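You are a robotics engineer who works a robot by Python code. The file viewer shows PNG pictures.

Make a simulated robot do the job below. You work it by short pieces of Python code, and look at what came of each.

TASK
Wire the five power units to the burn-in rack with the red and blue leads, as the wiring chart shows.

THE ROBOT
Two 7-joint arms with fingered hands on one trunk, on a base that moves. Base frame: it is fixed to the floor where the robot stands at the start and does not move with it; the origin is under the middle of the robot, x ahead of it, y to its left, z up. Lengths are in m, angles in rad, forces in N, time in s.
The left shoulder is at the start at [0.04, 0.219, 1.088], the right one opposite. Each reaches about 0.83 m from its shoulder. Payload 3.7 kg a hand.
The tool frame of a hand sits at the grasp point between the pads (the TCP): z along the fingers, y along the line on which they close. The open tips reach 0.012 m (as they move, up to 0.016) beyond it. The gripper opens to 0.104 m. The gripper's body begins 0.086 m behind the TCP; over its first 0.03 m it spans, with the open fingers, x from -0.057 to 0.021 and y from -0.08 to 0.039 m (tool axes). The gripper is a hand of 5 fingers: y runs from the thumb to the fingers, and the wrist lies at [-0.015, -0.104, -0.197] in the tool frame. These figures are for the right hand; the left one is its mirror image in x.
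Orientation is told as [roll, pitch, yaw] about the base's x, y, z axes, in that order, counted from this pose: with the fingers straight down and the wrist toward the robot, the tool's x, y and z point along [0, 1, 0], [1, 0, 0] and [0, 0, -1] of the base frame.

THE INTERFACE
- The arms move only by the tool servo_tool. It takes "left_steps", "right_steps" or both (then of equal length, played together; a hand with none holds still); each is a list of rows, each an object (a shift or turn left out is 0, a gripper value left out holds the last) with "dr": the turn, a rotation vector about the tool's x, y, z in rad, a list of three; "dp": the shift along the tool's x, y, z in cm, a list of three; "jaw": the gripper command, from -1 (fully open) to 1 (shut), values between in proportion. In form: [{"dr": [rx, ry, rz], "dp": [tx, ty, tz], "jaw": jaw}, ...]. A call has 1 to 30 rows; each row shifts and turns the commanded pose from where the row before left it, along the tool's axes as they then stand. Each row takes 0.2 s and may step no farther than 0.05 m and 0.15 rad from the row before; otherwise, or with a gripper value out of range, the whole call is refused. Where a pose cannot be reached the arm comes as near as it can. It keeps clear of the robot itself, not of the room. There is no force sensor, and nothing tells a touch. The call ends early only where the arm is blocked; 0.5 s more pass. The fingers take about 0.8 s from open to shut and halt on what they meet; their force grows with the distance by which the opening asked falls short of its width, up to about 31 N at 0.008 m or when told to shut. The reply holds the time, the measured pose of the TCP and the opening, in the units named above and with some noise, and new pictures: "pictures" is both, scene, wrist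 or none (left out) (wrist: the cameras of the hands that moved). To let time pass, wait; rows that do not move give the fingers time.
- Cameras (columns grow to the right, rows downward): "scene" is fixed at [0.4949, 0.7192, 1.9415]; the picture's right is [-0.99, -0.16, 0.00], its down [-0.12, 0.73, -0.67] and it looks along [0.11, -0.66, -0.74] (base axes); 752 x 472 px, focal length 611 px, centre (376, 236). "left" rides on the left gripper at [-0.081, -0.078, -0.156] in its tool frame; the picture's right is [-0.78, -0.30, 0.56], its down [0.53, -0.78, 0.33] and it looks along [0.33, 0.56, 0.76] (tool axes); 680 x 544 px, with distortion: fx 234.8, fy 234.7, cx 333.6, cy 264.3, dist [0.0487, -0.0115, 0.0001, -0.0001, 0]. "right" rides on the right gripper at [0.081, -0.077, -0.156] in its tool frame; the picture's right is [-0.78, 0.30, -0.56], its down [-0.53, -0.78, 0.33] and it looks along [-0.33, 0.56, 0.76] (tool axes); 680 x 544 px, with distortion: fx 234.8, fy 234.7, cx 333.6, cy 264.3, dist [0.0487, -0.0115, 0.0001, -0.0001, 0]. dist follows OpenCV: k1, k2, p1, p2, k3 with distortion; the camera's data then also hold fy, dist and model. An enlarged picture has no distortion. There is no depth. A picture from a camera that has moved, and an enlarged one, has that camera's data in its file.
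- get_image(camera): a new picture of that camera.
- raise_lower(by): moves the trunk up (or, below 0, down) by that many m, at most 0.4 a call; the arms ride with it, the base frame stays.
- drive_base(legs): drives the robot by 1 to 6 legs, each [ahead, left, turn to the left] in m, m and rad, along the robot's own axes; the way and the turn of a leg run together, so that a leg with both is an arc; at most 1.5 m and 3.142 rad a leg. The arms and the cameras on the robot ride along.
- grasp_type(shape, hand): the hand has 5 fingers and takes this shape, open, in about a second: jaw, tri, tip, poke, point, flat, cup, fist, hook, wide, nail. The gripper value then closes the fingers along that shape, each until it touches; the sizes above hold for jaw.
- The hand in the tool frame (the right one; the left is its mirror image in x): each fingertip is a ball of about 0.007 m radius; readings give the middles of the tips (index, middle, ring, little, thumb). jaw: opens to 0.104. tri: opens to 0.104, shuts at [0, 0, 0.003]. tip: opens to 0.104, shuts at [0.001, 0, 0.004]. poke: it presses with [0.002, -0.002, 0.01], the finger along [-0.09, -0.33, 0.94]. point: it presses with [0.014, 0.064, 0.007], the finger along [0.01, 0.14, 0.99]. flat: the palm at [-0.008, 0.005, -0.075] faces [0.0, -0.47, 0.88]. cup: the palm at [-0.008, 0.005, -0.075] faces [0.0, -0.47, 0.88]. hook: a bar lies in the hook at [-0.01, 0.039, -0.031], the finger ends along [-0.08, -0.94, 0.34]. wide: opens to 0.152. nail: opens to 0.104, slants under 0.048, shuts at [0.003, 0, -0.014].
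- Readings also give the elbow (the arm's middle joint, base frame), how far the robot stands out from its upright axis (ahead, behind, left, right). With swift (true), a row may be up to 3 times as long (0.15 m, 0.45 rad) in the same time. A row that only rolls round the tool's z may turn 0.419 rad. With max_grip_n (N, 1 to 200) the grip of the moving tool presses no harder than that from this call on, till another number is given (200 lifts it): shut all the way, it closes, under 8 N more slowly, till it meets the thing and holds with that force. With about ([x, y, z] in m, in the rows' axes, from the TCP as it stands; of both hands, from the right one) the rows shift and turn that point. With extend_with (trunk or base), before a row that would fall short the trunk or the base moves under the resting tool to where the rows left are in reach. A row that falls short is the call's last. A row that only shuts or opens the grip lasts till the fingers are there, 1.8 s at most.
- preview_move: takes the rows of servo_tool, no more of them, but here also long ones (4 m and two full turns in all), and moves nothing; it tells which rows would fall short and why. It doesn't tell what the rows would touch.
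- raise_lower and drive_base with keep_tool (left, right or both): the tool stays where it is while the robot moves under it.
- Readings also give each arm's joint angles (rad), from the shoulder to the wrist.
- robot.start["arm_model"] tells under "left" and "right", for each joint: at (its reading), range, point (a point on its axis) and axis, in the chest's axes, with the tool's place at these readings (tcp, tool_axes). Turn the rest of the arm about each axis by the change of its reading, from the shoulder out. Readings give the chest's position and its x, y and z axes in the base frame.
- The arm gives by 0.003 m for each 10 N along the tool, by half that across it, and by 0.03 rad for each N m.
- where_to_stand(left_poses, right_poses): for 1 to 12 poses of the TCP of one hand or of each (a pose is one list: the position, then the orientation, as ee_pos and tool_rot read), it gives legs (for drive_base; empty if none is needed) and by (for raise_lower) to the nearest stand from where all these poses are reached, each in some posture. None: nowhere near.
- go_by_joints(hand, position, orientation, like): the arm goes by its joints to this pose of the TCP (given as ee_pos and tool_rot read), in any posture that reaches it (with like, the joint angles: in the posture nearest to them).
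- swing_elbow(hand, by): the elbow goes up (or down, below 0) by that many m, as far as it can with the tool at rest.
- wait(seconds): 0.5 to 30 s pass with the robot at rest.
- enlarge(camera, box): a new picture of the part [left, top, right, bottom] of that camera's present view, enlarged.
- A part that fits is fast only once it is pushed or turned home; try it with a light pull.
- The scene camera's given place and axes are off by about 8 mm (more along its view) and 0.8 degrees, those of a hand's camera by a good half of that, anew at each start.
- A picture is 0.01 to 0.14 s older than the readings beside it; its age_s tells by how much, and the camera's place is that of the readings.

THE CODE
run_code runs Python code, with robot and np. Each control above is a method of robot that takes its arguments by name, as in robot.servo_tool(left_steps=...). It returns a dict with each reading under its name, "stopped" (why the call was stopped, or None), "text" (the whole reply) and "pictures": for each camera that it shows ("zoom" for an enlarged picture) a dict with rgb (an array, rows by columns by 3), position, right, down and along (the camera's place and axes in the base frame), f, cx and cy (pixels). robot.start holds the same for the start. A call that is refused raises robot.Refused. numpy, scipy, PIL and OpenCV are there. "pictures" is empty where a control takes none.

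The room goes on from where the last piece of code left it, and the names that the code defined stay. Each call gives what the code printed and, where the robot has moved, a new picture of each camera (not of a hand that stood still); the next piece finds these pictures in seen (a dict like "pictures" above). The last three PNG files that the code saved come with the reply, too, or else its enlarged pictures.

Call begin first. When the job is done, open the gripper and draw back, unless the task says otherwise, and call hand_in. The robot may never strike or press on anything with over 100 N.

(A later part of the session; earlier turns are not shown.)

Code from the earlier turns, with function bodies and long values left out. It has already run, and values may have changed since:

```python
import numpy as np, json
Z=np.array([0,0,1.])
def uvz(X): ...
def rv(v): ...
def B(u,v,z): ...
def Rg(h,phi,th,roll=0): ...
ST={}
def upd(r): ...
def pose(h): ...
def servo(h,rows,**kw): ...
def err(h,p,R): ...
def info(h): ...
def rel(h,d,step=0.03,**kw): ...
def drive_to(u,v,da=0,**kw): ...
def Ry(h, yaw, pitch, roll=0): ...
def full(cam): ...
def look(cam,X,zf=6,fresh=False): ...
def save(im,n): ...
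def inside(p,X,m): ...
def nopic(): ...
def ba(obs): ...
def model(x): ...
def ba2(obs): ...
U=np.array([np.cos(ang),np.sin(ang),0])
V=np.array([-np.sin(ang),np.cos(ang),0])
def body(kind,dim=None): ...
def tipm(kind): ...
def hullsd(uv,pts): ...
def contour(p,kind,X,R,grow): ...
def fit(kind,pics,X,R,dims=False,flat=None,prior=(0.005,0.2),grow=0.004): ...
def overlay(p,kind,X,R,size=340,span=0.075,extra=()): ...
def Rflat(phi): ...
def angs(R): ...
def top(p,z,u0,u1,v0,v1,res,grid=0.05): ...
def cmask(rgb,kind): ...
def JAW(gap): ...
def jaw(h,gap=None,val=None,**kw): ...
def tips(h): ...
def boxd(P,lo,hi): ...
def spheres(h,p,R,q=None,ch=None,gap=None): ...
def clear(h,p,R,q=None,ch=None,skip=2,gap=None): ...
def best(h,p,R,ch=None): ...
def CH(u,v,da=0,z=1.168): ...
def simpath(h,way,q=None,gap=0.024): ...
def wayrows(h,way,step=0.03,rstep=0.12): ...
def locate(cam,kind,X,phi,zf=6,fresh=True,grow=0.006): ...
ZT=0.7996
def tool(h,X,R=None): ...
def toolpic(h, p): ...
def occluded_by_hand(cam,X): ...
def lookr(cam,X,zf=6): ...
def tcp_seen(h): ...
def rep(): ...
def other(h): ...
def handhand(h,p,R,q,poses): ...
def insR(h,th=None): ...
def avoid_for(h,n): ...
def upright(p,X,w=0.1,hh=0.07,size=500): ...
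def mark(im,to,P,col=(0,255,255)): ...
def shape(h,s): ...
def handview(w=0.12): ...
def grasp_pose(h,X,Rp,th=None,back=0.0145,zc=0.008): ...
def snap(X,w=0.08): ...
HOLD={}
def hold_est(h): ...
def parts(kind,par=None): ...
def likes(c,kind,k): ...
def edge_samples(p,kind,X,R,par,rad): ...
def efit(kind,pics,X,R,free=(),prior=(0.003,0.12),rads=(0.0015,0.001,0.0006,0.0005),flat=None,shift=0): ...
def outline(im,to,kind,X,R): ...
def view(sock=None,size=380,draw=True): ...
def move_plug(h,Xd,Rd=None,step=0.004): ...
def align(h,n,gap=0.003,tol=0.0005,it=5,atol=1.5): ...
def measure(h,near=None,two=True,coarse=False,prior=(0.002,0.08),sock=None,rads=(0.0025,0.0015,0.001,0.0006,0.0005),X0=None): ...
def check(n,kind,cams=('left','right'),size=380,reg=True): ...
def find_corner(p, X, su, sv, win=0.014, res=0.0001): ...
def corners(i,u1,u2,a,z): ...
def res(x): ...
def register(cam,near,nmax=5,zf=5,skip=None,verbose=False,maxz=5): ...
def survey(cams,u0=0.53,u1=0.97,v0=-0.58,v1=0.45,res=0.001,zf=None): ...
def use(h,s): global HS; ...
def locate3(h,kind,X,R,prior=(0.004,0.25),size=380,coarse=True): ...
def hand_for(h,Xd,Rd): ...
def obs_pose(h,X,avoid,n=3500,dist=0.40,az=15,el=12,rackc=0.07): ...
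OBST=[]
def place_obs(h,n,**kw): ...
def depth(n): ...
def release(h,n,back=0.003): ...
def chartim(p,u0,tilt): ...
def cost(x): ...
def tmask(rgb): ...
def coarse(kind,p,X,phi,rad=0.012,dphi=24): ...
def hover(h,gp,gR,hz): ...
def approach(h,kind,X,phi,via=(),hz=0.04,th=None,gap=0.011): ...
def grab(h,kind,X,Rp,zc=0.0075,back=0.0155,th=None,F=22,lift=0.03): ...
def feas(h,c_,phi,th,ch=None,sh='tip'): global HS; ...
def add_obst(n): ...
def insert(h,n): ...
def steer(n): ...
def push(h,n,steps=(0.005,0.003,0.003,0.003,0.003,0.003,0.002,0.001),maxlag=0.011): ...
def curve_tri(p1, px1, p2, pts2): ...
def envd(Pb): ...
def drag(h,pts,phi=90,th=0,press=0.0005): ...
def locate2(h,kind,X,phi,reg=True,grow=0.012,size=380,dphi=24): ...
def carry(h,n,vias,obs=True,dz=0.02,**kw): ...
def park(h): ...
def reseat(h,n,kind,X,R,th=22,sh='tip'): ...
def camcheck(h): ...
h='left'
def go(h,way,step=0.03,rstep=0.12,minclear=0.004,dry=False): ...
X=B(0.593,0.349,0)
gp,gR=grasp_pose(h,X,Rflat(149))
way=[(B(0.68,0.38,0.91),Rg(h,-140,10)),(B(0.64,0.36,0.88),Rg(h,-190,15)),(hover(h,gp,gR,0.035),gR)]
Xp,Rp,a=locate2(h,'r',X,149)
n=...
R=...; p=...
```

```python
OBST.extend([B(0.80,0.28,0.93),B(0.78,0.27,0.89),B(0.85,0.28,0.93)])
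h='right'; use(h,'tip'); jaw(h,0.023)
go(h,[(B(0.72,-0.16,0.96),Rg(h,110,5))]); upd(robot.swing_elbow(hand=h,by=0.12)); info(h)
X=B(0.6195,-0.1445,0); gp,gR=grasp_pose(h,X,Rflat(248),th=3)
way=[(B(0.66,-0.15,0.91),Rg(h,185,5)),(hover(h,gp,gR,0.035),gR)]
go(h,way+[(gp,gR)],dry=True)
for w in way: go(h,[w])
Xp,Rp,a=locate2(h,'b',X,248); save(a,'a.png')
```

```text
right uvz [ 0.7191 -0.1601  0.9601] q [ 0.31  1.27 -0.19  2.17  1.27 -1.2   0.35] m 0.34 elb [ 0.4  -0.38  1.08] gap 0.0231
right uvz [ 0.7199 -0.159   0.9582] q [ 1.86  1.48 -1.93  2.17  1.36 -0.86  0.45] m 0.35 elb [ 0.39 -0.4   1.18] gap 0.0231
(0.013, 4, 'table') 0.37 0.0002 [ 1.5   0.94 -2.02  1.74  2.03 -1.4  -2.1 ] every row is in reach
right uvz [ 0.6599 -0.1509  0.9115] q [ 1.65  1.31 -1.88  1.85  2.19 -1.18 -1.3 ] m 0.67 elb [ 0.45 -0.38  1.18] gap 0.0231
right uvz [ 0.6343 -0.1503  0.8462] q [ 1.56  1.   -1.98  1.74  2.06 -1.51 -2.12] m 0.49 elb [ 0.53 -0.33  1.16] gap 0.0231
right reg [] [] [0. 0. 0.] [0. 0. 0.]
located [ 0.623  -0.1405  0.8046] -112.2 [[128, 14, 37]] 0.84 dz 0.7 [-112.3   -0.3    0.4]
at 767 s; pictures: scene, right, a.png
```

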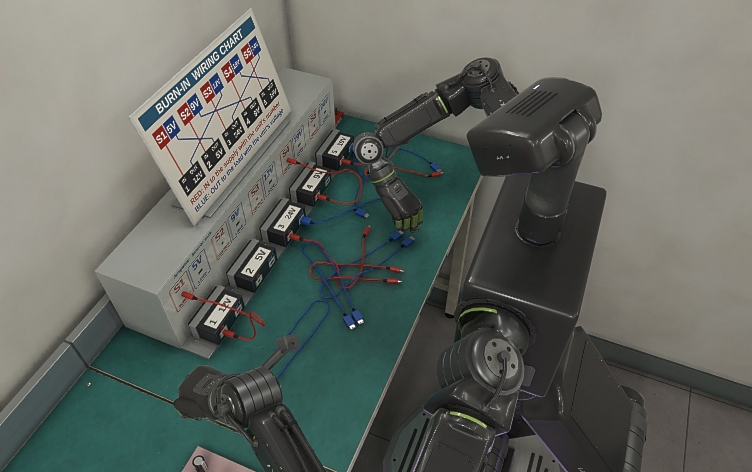

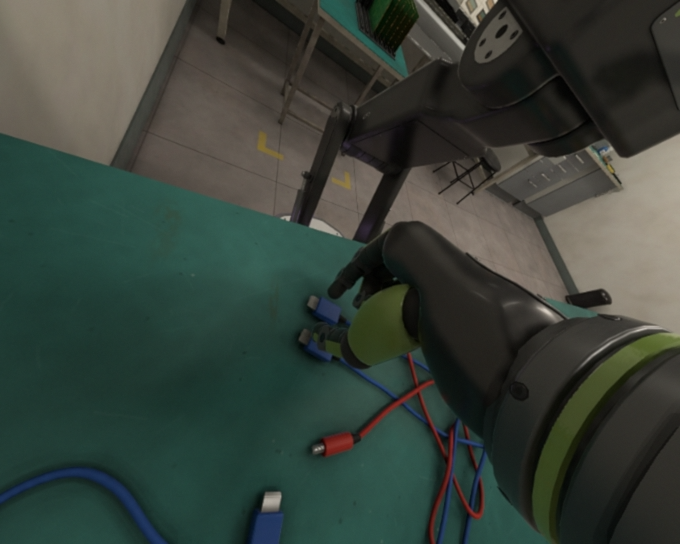

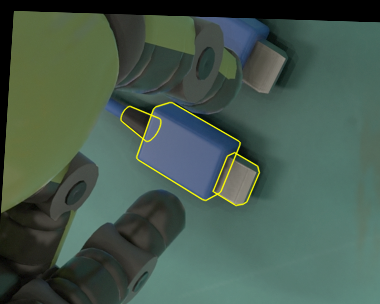

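```python
save(grab(h,'b',Xp,Rp,zc=0.007,back=0.014,th=3,F=12,lift=0.025),'a.png')
```

```text
right reg [] [] [0. 0. 0.] [0. 0. 0.]
located [ 0.6218 -0.141   0.8046] -112.0 [[88, 32, 28]] 0.83 dz 1.2 [-111.9    0.2    0.6]
grab z 0.811 want 0.8101 gap 0.0097 0.0128
right reg [] [] [0. 0. 0.] [0. 0. 0.]
plug [ 0.6219 -0.142   0.8275] [-109.9    1.5    0.1] [[75, 13, 19]] tool [14.7 -1.   8.6] gap 0.0128
at 774 s; pictures: scene, right, a.png
```

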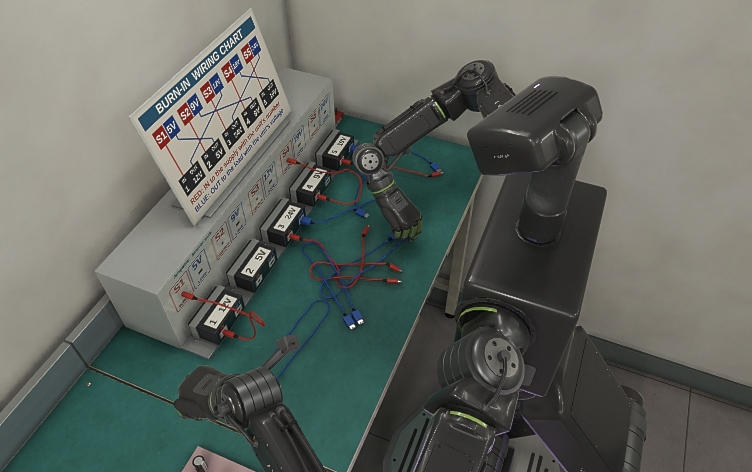

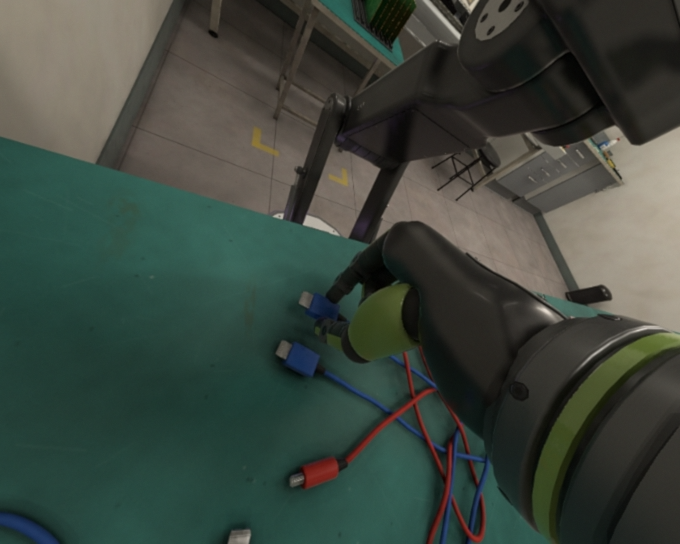

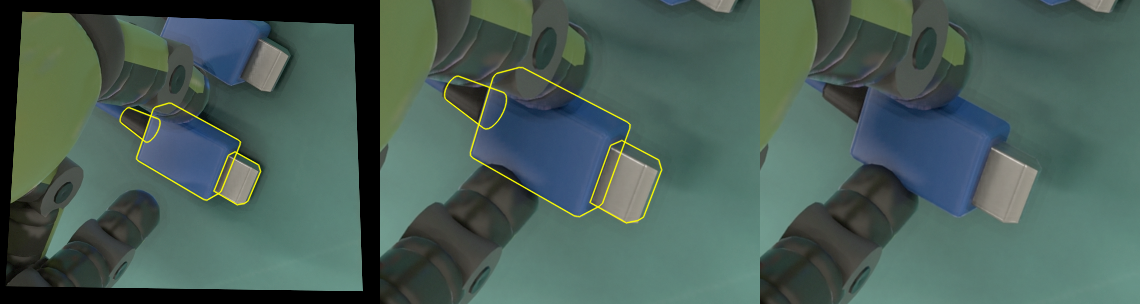

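```python
def Rpl(phi,pitch=0): R=Rflat(phi); return R@rv(np.array([0,-np.radians(pitch),0]))
def sceneview(u0=0.5,u1=0.9,v0=-0.2,v1=0.25,res=0.0007): return survey(['scene'],u0,u1,v0,v1,res,zf=3.2)
def leftview(X,w=0.3,zf=3): full('left'); return upright(look('left',X,zf),X,w,w*.7,640)[0]
go(h,[hand_for(h,B(0.575,-0.11,0.86),Rpl(230,15)),hand_for(h,B(0.54,-0.04,0.87),Rpl(205,22))],step=0.012)
a=leftview(B(0.65,0.0,0.82))
go(h,[hand_for(h,B(0.525,0.04,0.865),Rpl(180,22))],step=0.012)
b=leftview(B(0.65,0.0,0.82)); save(np.hstack([a,b]),'a.png')
```

```text
right uvz [ 0.5545 -0.0321  0.8729] q [ 1.58  0.95 -2.01  2.03  2.18 -1.12 -1.04] m 0.48 elb [ 0.55 -0.33  1.16] gap 0.0128
right uvz [0.542  0.0388 0.8659] q [ 1.6   0.92 -2.09  2.2   1.99 -0.69 -0.5 ] m 0.31 elb [ 0.55 -0.32  1.16] gap 0.0128
at 780 s; pictures: scene, right, a.png
```

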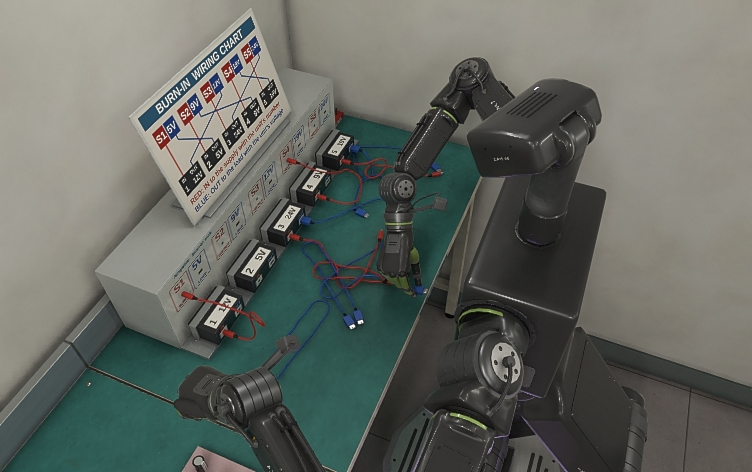

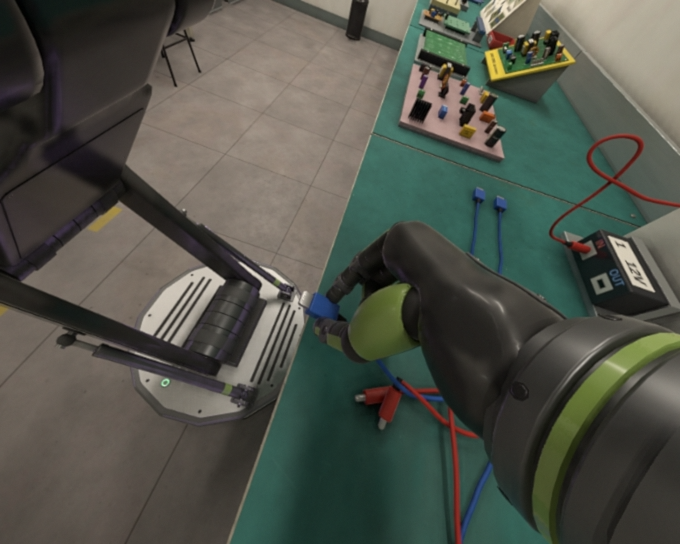

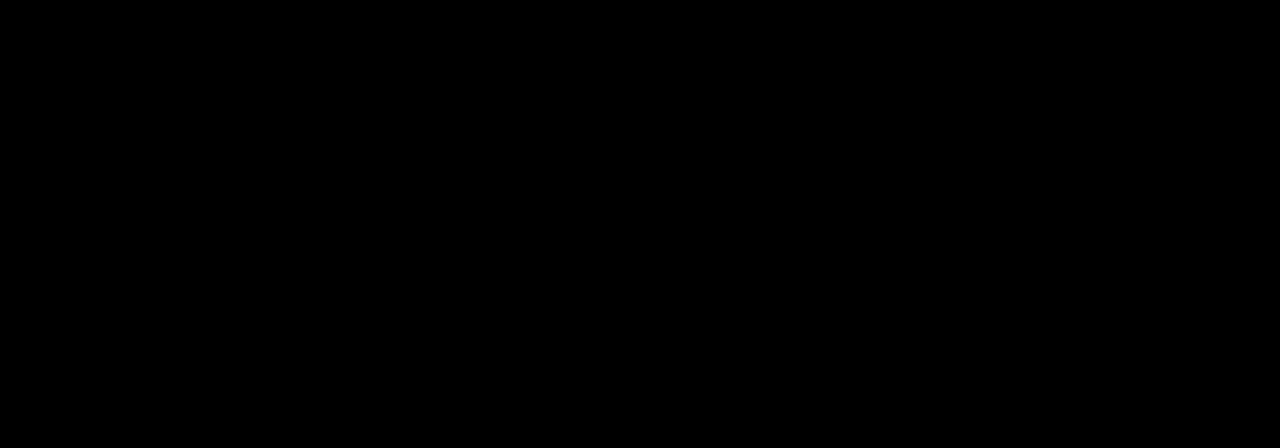

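```python
go('left',[(B(0.68,0.36,0.99),Ry('left',-55,20))])
a=leftview(B(0.66,0.02,0.81),0.3,3); full('right'); b=upright(look('right',B(0.63,0.0,0.81),3),B(0.63,0.0,0.81),0.2,0.2,448)[0]; save(np.hstack([a,b]),'a.png')
```

```text
left uvz [0.6791 0.3606 0.9895] q [ 2.06  1.57 -2.18  2.26  1.94 -0.54 -0.54] m 0.25 elb [0.36 0.67 1.17] gap 0.0235
at 782 s; pictures: scene, left, a.png
```

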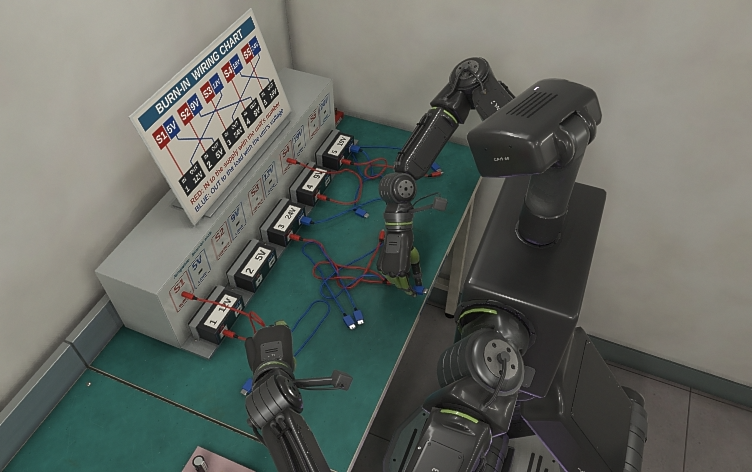

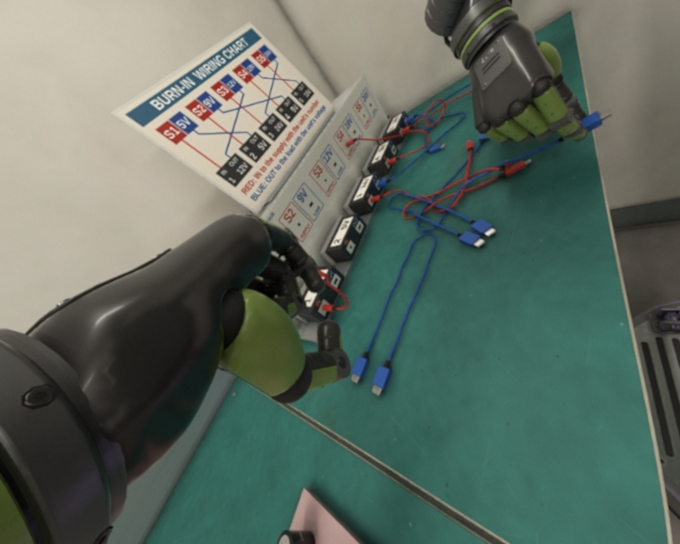

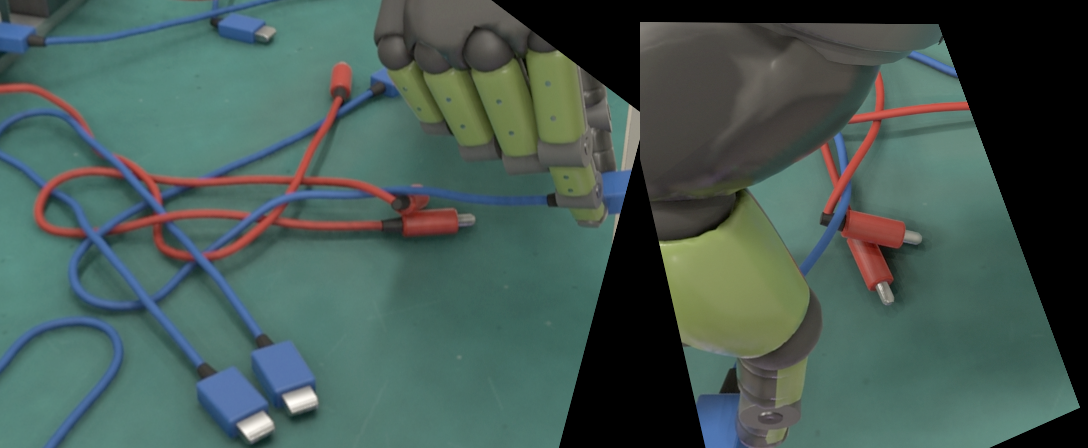

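```python
ims=[]
for u,v,z,ph in [(0.54,0.07,0.91,175),(0.555,0.13,0.91,160)]:
    go(h,[hand_for(h,B(u,v,z),Rpl(ph,22))],step=0.008); ims.append(leftview(B(0.65,0.04,0.83),0.28,3))
save(np.hstack(ims),'a.png')
```

```text
right uvz [0.5577 0.0713 0.9135] q [ 1.69  0.87 -2.02  2.23  2.02 -0.68 -0.29] m 0.28 elb [ 0.57 -0.31  1.19] gap 0.0131
right uvz [0.5716 0.1229 0.9109] q [ 1.8   0.69 -2.17  2.27  1.61 -0.39  0.37] m 0.24 elb [ 0.6  -0.27  1.22] gap 0.0132
at 789 s; pictures: scene, right, a.png
```

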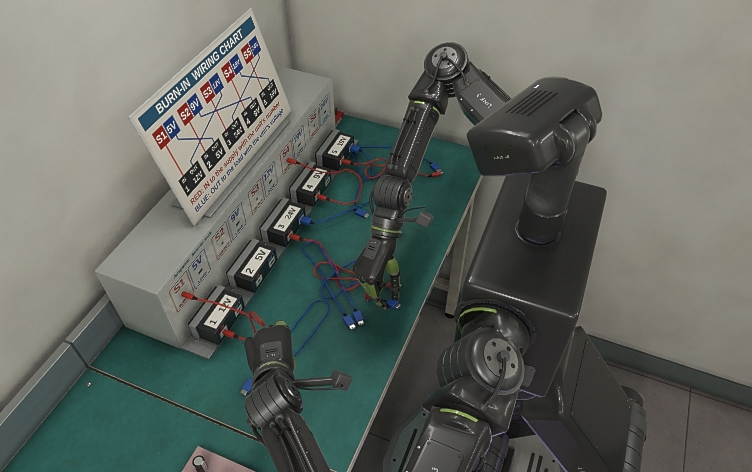

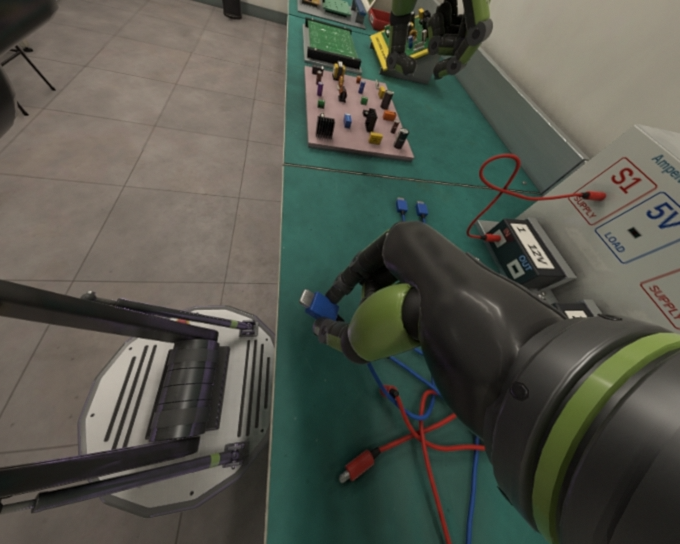

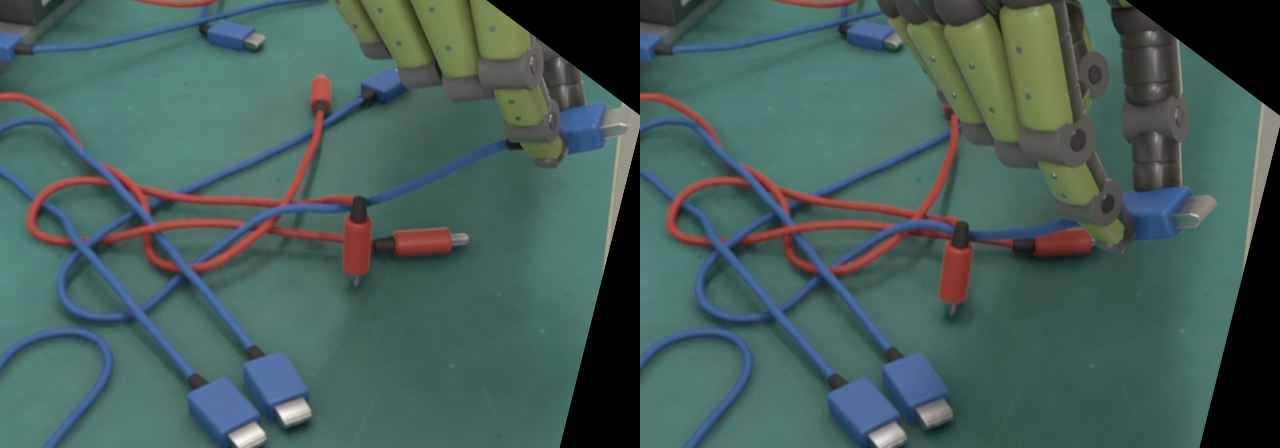

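```python
ims=[]
for u,v,z,ph in [(0.55,0.11,0.875,160),(0.535,0.06,0.835,165)]:
    go(h,[hand_for(h,B(u,v,z),Rpl(ph,18))],step=0.006); ims.append(leftview(B(0.65,0.04,0.82),0.28,3))
save(np.hstack(ims),'a.png')
```

```text
right uvz [0.5639 0.1044 0.8795] q [ 1.73  0.73 -2.22  2.31  1.27 -0.39  0.56] m 0.21 elb [ 0.59 -0.28  1.2 ] gap 0.0117
right uvz [0.5522 0.0559 0.8377] q [ 1.55  0.92 -2.17  2.28  1.45 -0.44  0.08] m 0.24 elb [ 0.55 -0.32  1.16] gap 0.0119
at 798 s; pictures: scene, right, a.png
```

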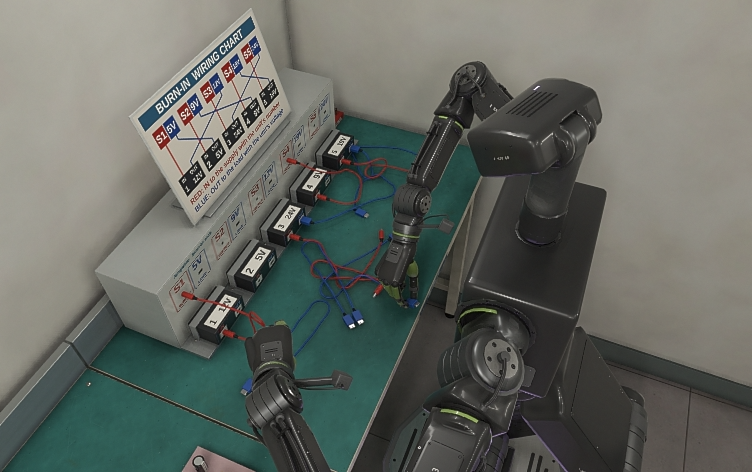

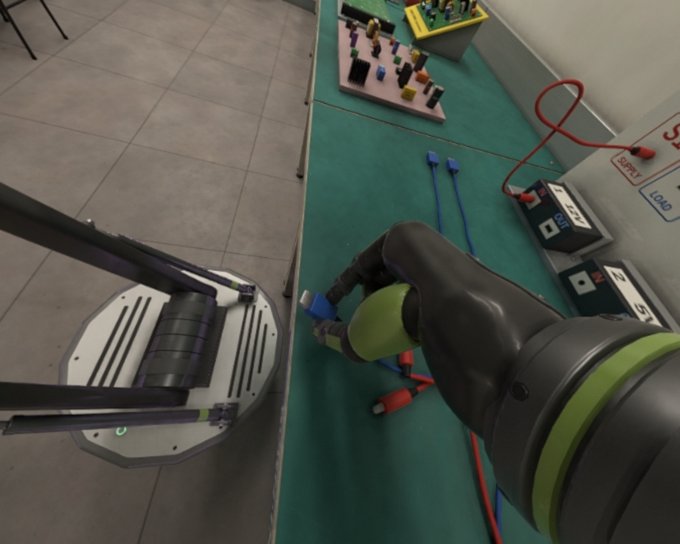

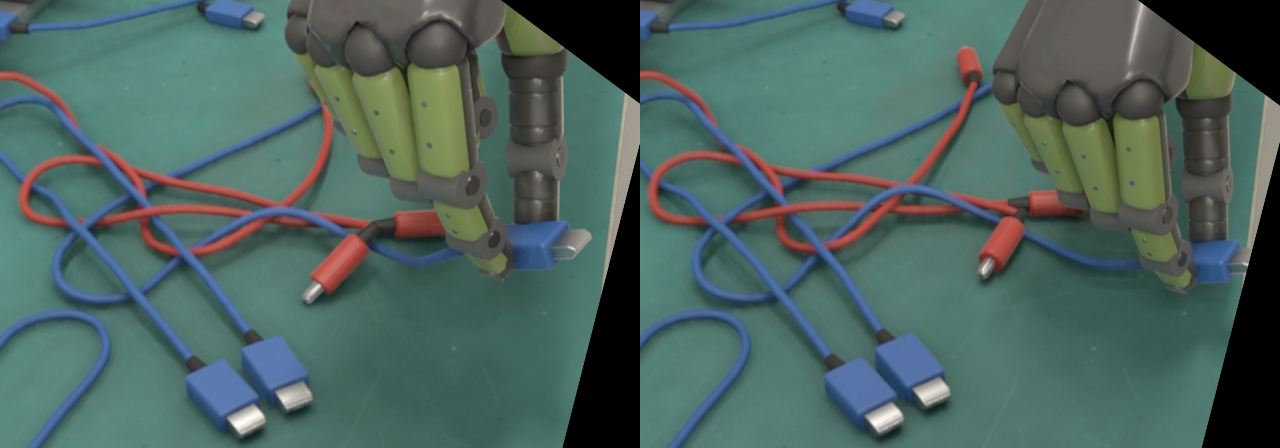

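```python
info('right'); info('left')
print(uvz(pose('right')[0]))
im=leftview(B(0.65,0.04,0.82),0.28,3)
save(im,'a.png')
import inspect
```

```text
right uvz [0.5522 0.0559 0.8377] q [ 1.55  0.92 -2.17  2.28  1.45 -0.44  0.08] m 0.24 elb [ 0.55 -0.32  1.16] gap 0.0119
left uvz [0.6777 0.3603 0.9889] q [ 2.06  1.57 -2.18  2.26  1.94 -0.54 -0.54] m 0.25 elb [0.36 0.67 1.17] gap 0.0235
[0.5522 0.0559 0.8377]
at 798 s; pictures: a.png
```

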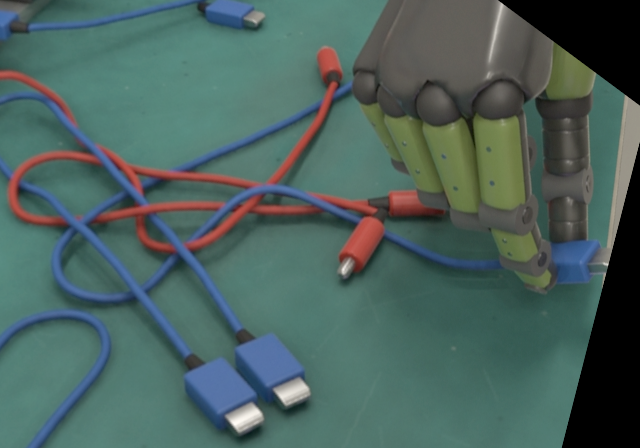

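```python
r=robot.get_image(camera='scene')
save(r['pictures']['scene']['rgb'],'a.png')
print(HOLD.keys(), HOLD['right'])
try:
    m=survey(['scene'],0.53,0.97,-0.58,0.45,0.001,zf=3)
    save(m,'b.png')
except Exception as e: print(e)
r=robot.get_image(camera='left')
save(r['pictures']['left']['rgb'],'c.png')
```

```text
dict_keys(['right']) ('b', array([ 0.0147, -0.001 ,  0.0086]), array([[ 0.9989, -0.0401,  0.0259],
       [-0.0402, -0.9992,  0.0012],
       [ 0.0258, -0.0023, -0.9997]]))
at 798 s; pictures: a.png, b.png, c.png
```

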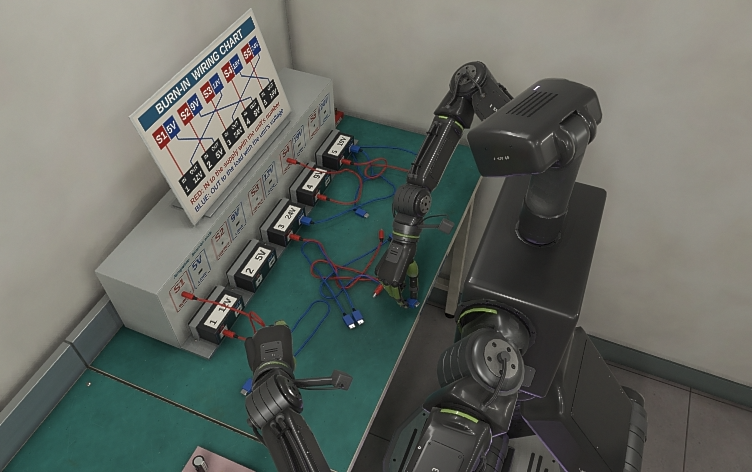

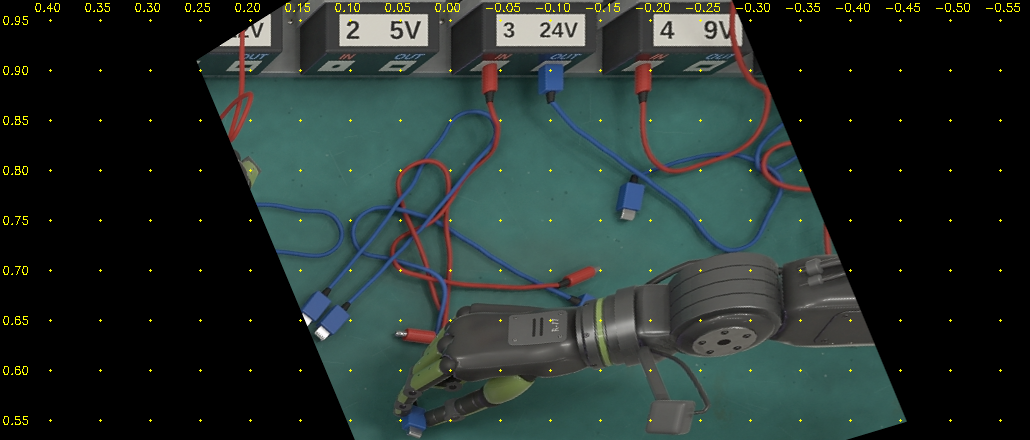

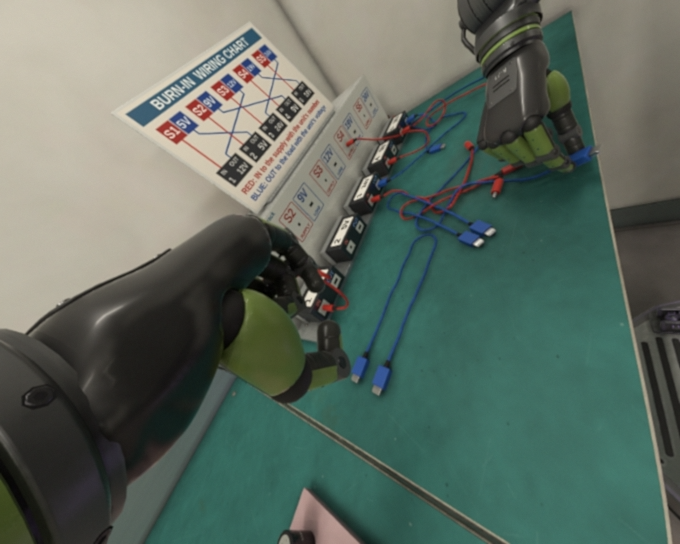

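```python
im=leftview(B(0.705,0.035,0.805),0.11,6); save(im,'a.png')
im=leftview(B(0.645,0.015,0.805),0.11,6); save(im,'b.png')
im=leftview(B(0.78,0.01,0.805),0.13,6); save(im,'c.png')
```

```text
at 798 s; pictures: a.png, b.png, c.png
```

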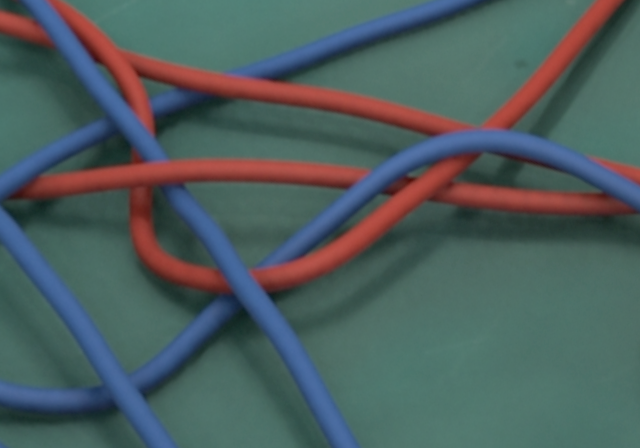

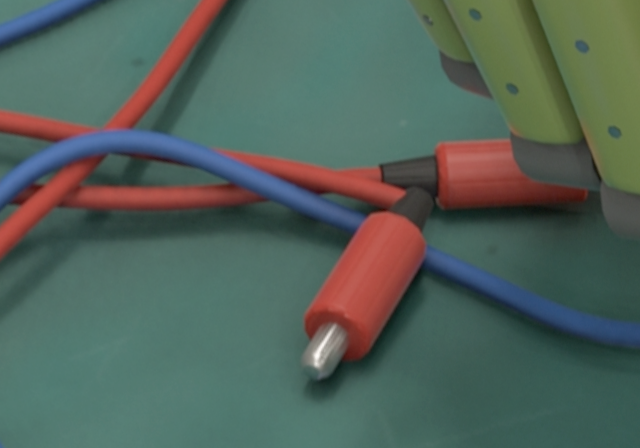

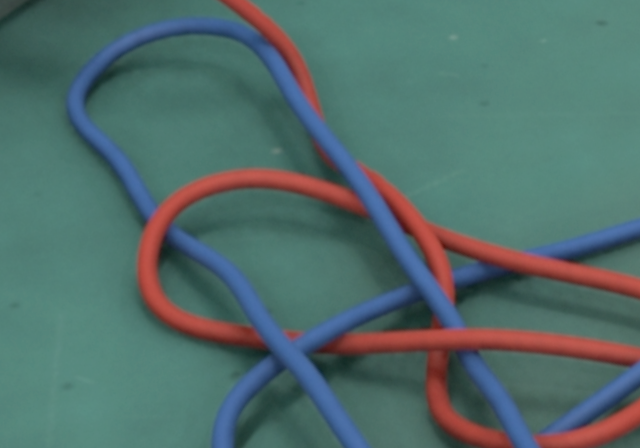

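```python
import time
def held(h):
    p,R=pose(h); k,x,r=HOLD[h]; X=p+R@x; Rp=R@r
    return X,Rp
X,Rp=held('right'); print(uvz(X), Rp.round(2), Rpl(165,18).round(2))
way=[hand_for('right',B(0.54,0.085,0.822),Rpl(160,14)),hand_for('right',B(0.545,0.125,0.818),Rpl(150,10))]
go('right',way,step=0.012,dry=True)
```

```text
[0.536  0.06   0.8344] [[-0.83 -0.49  0.26]
 [ 0.46 -0.87 -0.15]
 [ 0.3  -0.    0.95]] [[-0.83 -0.48  0.27]
 [ 0.46 -0.88 -0.15]
 [ 0.31  0.    0.95]]
(0.025, 4, 'table') 0.16 0.0002 [ 1.21  0.77 -1.88  2.36  0.61 -0.79  0.94] every row is in reach
at 798 s; pictures: scene
```

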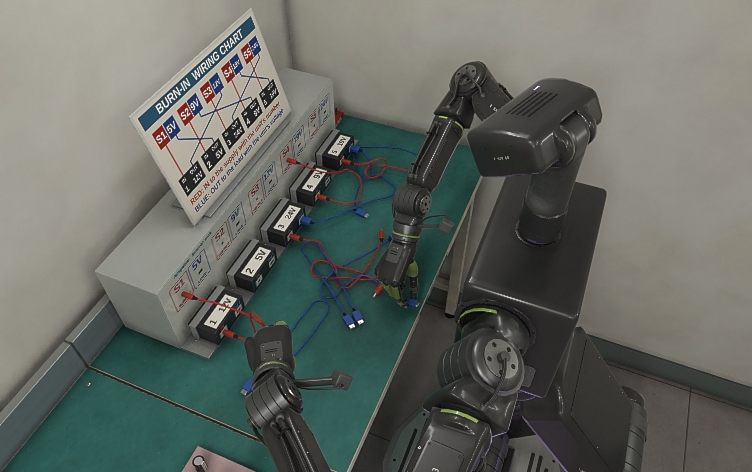

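```python
go('right',way[:1],step=0.01)
save(leftview(B(0.64,0.05,0.81),0.24,3),'a.png')
go('right',way[1:],step=0.01)
save(leftview(B(0.64,0.05,0.81),0.24,3),'b.png')
nopic()
```

```text
right uvz [0.5547 0.0799 0.8261] q [ 1.44  0.86 -2.09  2.31  1.01 -0.51  0.52] m 0.21 elb [ 0.56 -0.31  1.13] gap 0.0119
right uvz [0.5596 0.1182 0.8236] q [ 1.21  0.77 -1.88  2.36  0.61 -0.8   0.95] m 0.15 elb [ 0.57 -0.29  1.08] gap 0.0119
at 801 s; pictures: scene, right, b.png, a.png
```

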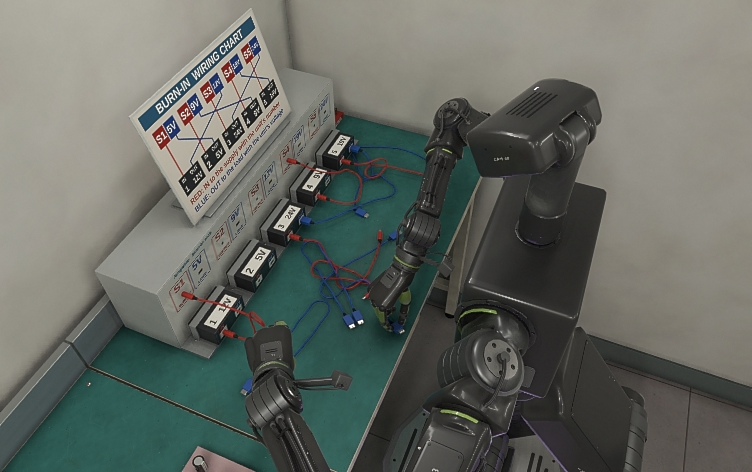

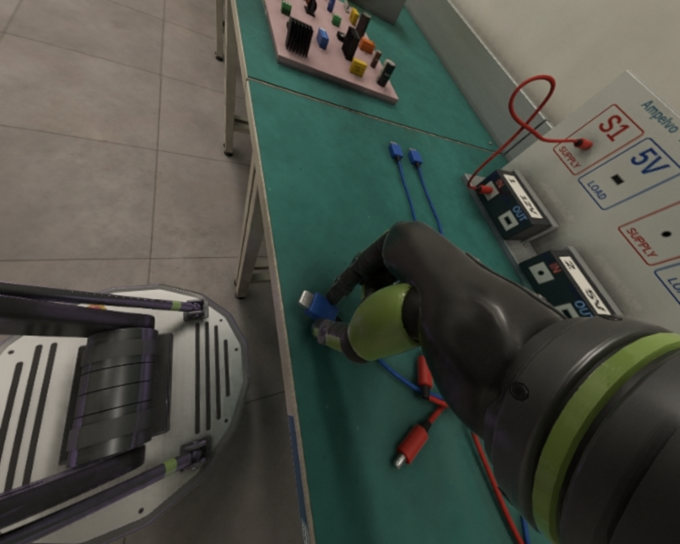

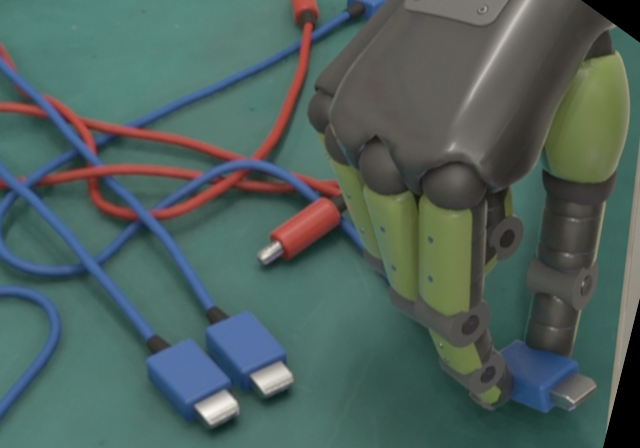

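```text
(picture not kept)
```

```python
w=[hand_for('right',B(0.556,0.125,0.8095),Rpl(150,3))]
go('right',w,step=0.008,minclear=0.0)
jaw('right',0.036)
HOLD.pop('right')
rel('right',[0,0,0.02]); rel('right',[0,0,0.05])
go('right',[(B(0.62,0.0,0.95),Rg('right',100,17)),(B(0.66,-0.06,0.97),Ry('right',30,0))])
m=survey(['right'],0.53,0.92,-0.25,0.22,0.0006,zf=3); save(m,'a.png')
save(leftview(B(0.65,0.04,0.81),0.24,3),'b.png')
```

```text
right uvz [0.5706 0.1179 0.818 ] q [ 1.18  0.72 -1.87  2.37  0.48 -0.93  0.97] m 0.14 elb [ 0.58 -0.27  1.07] gap 0.0119
Traceback (most recent call last):
  File "code106", line 6, in <module>
    go('right',[(B(0.62,0.0,0.95),Rg('right',100,17)),(B(0.66,-0.06,0.97),Ry('right',30,0))])
    ~~^^^^^^^^^^^^^^^^^^^^^^^^^^^^^^^^^^^^^^^^^^^^^^^^^^^^^^^^^^^^^^^^^^^^^^^^^^^^^^^^^^^^^^^
  File "code92", line 7, in go
    if not okp: raise RuntimeError(pv['text'].split('\n')[0][:300])
                ^^^^^^^^^^^^^^^^^^^^^^^^^^^^^^^^^^^^^^^^^^^^^^^^^^^
RuntimeError: right hand would fall short: row 1, 2, 3, 4, 5 (row 1: joint 4 at its end (1 is at the shoulder); short by 0.013 m and 0.07 rad; another posture of the arm reaches the last pose; with extend_with the robot looks for a place from which the rows are in reach)
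at 805 s; pictures: scene, right
```

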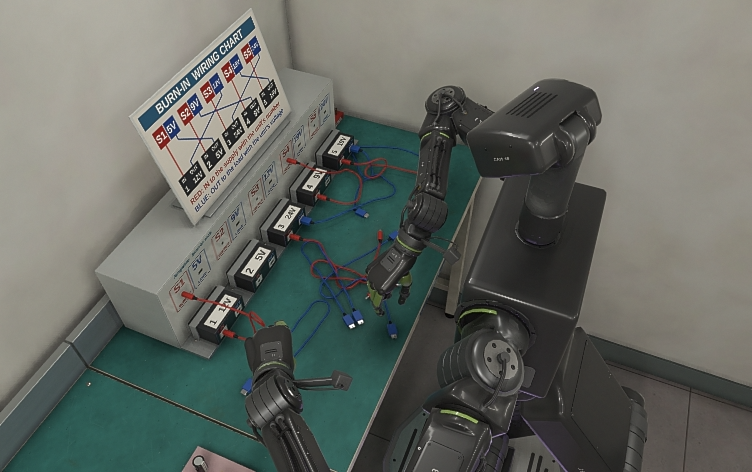

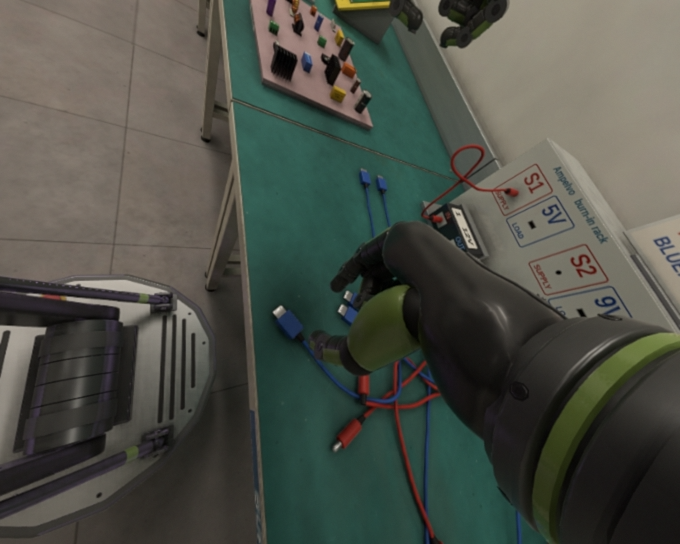

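```python
p,R=pose('right')
go('right',[(B(0.66,0.02,0.91),R),(B(0.72,-0.08,0.95),Rg('right',90,17)),(B(0.72,-0.10,0.98),Ry('right',20,0))])
m=survey(['right'],0.53,0.92,-0.25,0.22,0.0006,zf=3); save(m,'a.png')
save(leftview(B(0.65,0.04,0.81),0.24,3),'b.png')
```

```text
right uvz [ 0.7218 -0.1005  0.9792] q [ 1.68  1.31 -1.67  2.28  1.18 -1.05  0.74] m 0.23 elb [ 0.45 -0.38  1.18] gap 0.0371
at 809 s; pictures: scene, right, a.png, b.png
```

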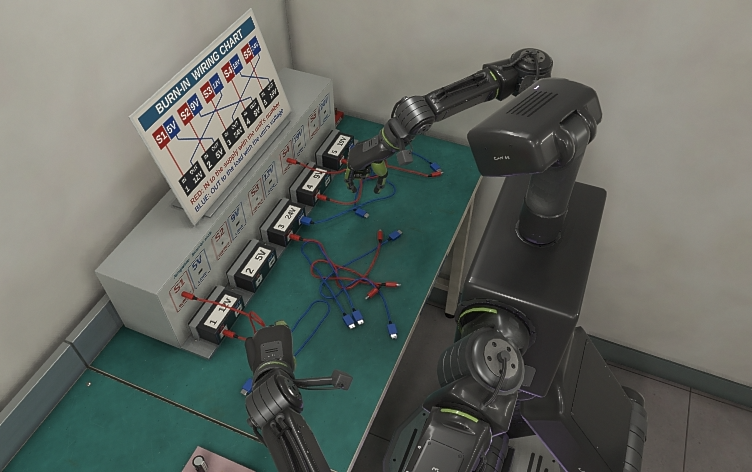

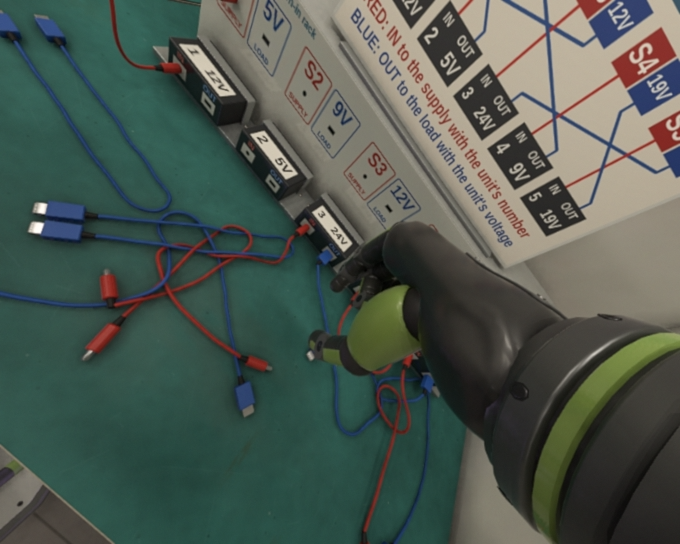

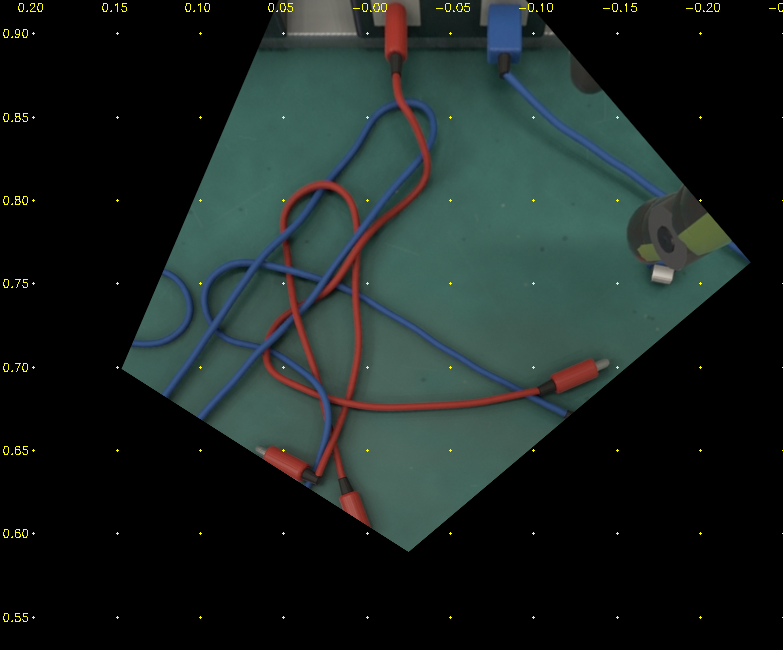

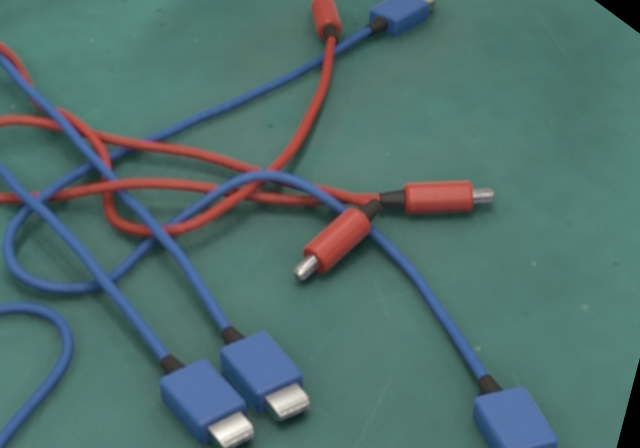

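```python
for ph in (200,220,240,260):
    print(ph, feas('right',(0.775,-0.105),ph,3))
print(feas('right',(0.556,0.125),150,3))
for ph in (-68,292): print(feas('right',(0.70,-0.137),ph,17,sh='nail'))
print(shape)
gp,gR=grasp_pose('right',B(0.556,0.125,ZT+0.005),Rflat(150),3)
hv=hover('right',gp,gR,0.035)
print(uvz(hv[0]))
go('right',[(B(0.72,-0.06,0.95),Rg('right',90,10)),(B(0.66,0.03,0.90),gR),hv],dry=True)
```

```text
200 (0.68, 0.062, 'unit', array([ 1.3,  0.8, -1.6,  1.2,  2.1, -1.3, -1.7]))
220 (0.47, 0.046, 'rack', array([ 1.3,  0.7, -1.6,  1. ,  2.1, -1.5, -2. ]))
240 (0.31, 0.029, 'rack', array([ 1.3,  0.6, -1.6,  0.9,  2. , -1.7, -2.2]))
260 (0.21, 0.025, 'rack', array([ 1.3,  0.5, -1.7,  0.9,  1.9, -1.8, -2.5]))
(0.14, 0.259, 'wall', array([ 1.5,  0.5, -2.2,  2.4,  0.3, -0.9,  1.4]))
(0.2, 0.112, 'unit', array([ 1.4,  0.6, -1.9,  1.5,  1.6, -1.8, -2.5]))
(0.2, 0.112, 'unit', array([ 1.4,  0.6, -1.9,  1.5,  1.6, -1.8, -2.5]))
<function shape at 0x7f8a67a04040>
Traceback (most recent call last):
  File "code108", line 8, in <module>
    print(uvz(hv[0]))
          ~~~^^^^^^^
  File "code6", line 4, in uvz
    def uvz(X): return np.array([X@U,X@V,X[2]])
                                 ~^~
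ValueError: matmul: Input operand 0 does not have enough dimensions (has 0, gufunc core with signature (n?,k),(k,m?)->(n?,m?) requires 1)
at 809 s; pictures: none, as the robot has not moved
```

```python
print(uvz(hv))
jaw('right',0.036)
go('right',[(B(0.72,-0.06,0.95),Rg('right',90,10)),(B(0.66,0.03,0.89),gR),(hv,gR)])
Xp,Rp,a=locate2('right','b',B(0.556,0.125,ZT+0.005),150); save(a,'a.png')
```

```text
[0.5475 0.1109 0.8461]
right uvz [0.5458 0.1129 0.8497] q [ 1.22  0.73 -1.86  2.5   0.5  -1.03  0.98] m 0.01 elb [ 0.58 -0.28  1.08] gap 0.0371
right reg ['S2', 'L1'] [0.02 0.03] [-1.   1.3 -1.3] [ 0.6 -1.6 -0.5]
located [0.5568 0.1309 0.8046] 123.9 [[123, 42, 46]] 0.88 dz -0.6 [124.1   0.4   0.2]
at 814 s; pictures: scene, right, a.png
```

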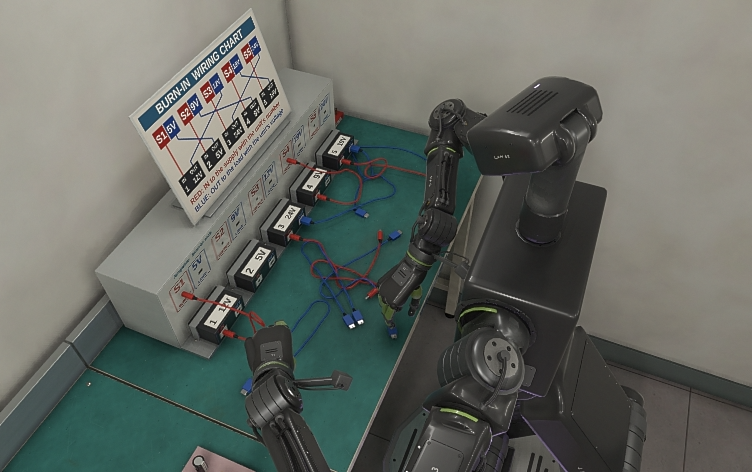

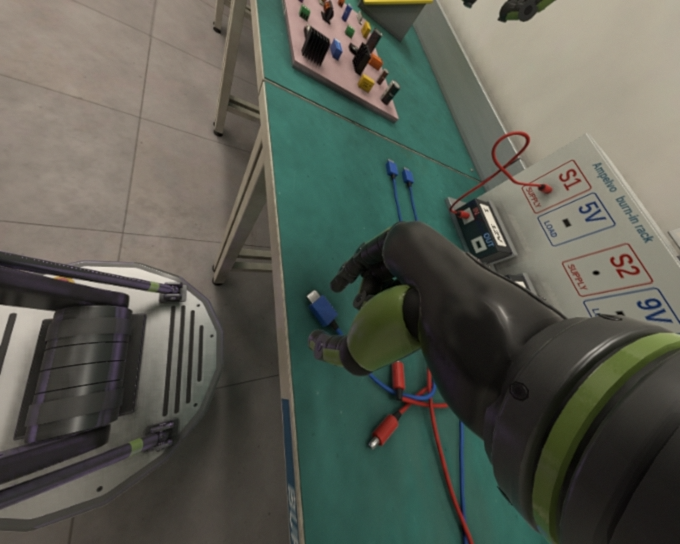

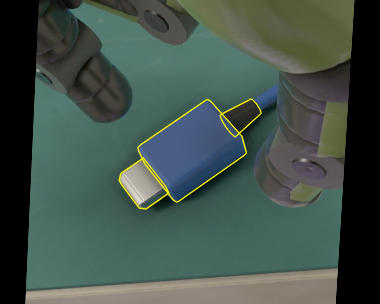

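```python
rel('right',[0.02,0,0.02])
drive_to(0.24,0.135)
gp,gR=grasp_pose('right',Xp,Rflat(124),3); hv=hover('right',gp,gR,0.035)
go('right',[(hv+np.array([0,0,0.015]),gR),(hv,gR)])
Xp,Rp,a=locate2('right','b',Xp,124); save(a,'a.png')
```

```text
base (array([0.2398, 0.1372]), np.float64(0.008385792929299501))
right uvz [0.5445 0.1223 0.8475] q [ 1.15  0.61 -1.75  2.4   0.42 -1.33  1.34] m 0.11 elb [ 0.53 -0.24  1.06] gap 0.0371
located [0.5563 0.1311 0.8046] 124.1 [[127, 11, 24]] 0.84 dz 0.1 [124.1   0.1   1. ]
at 817 s; pictures: scene, right, left, a.png
```

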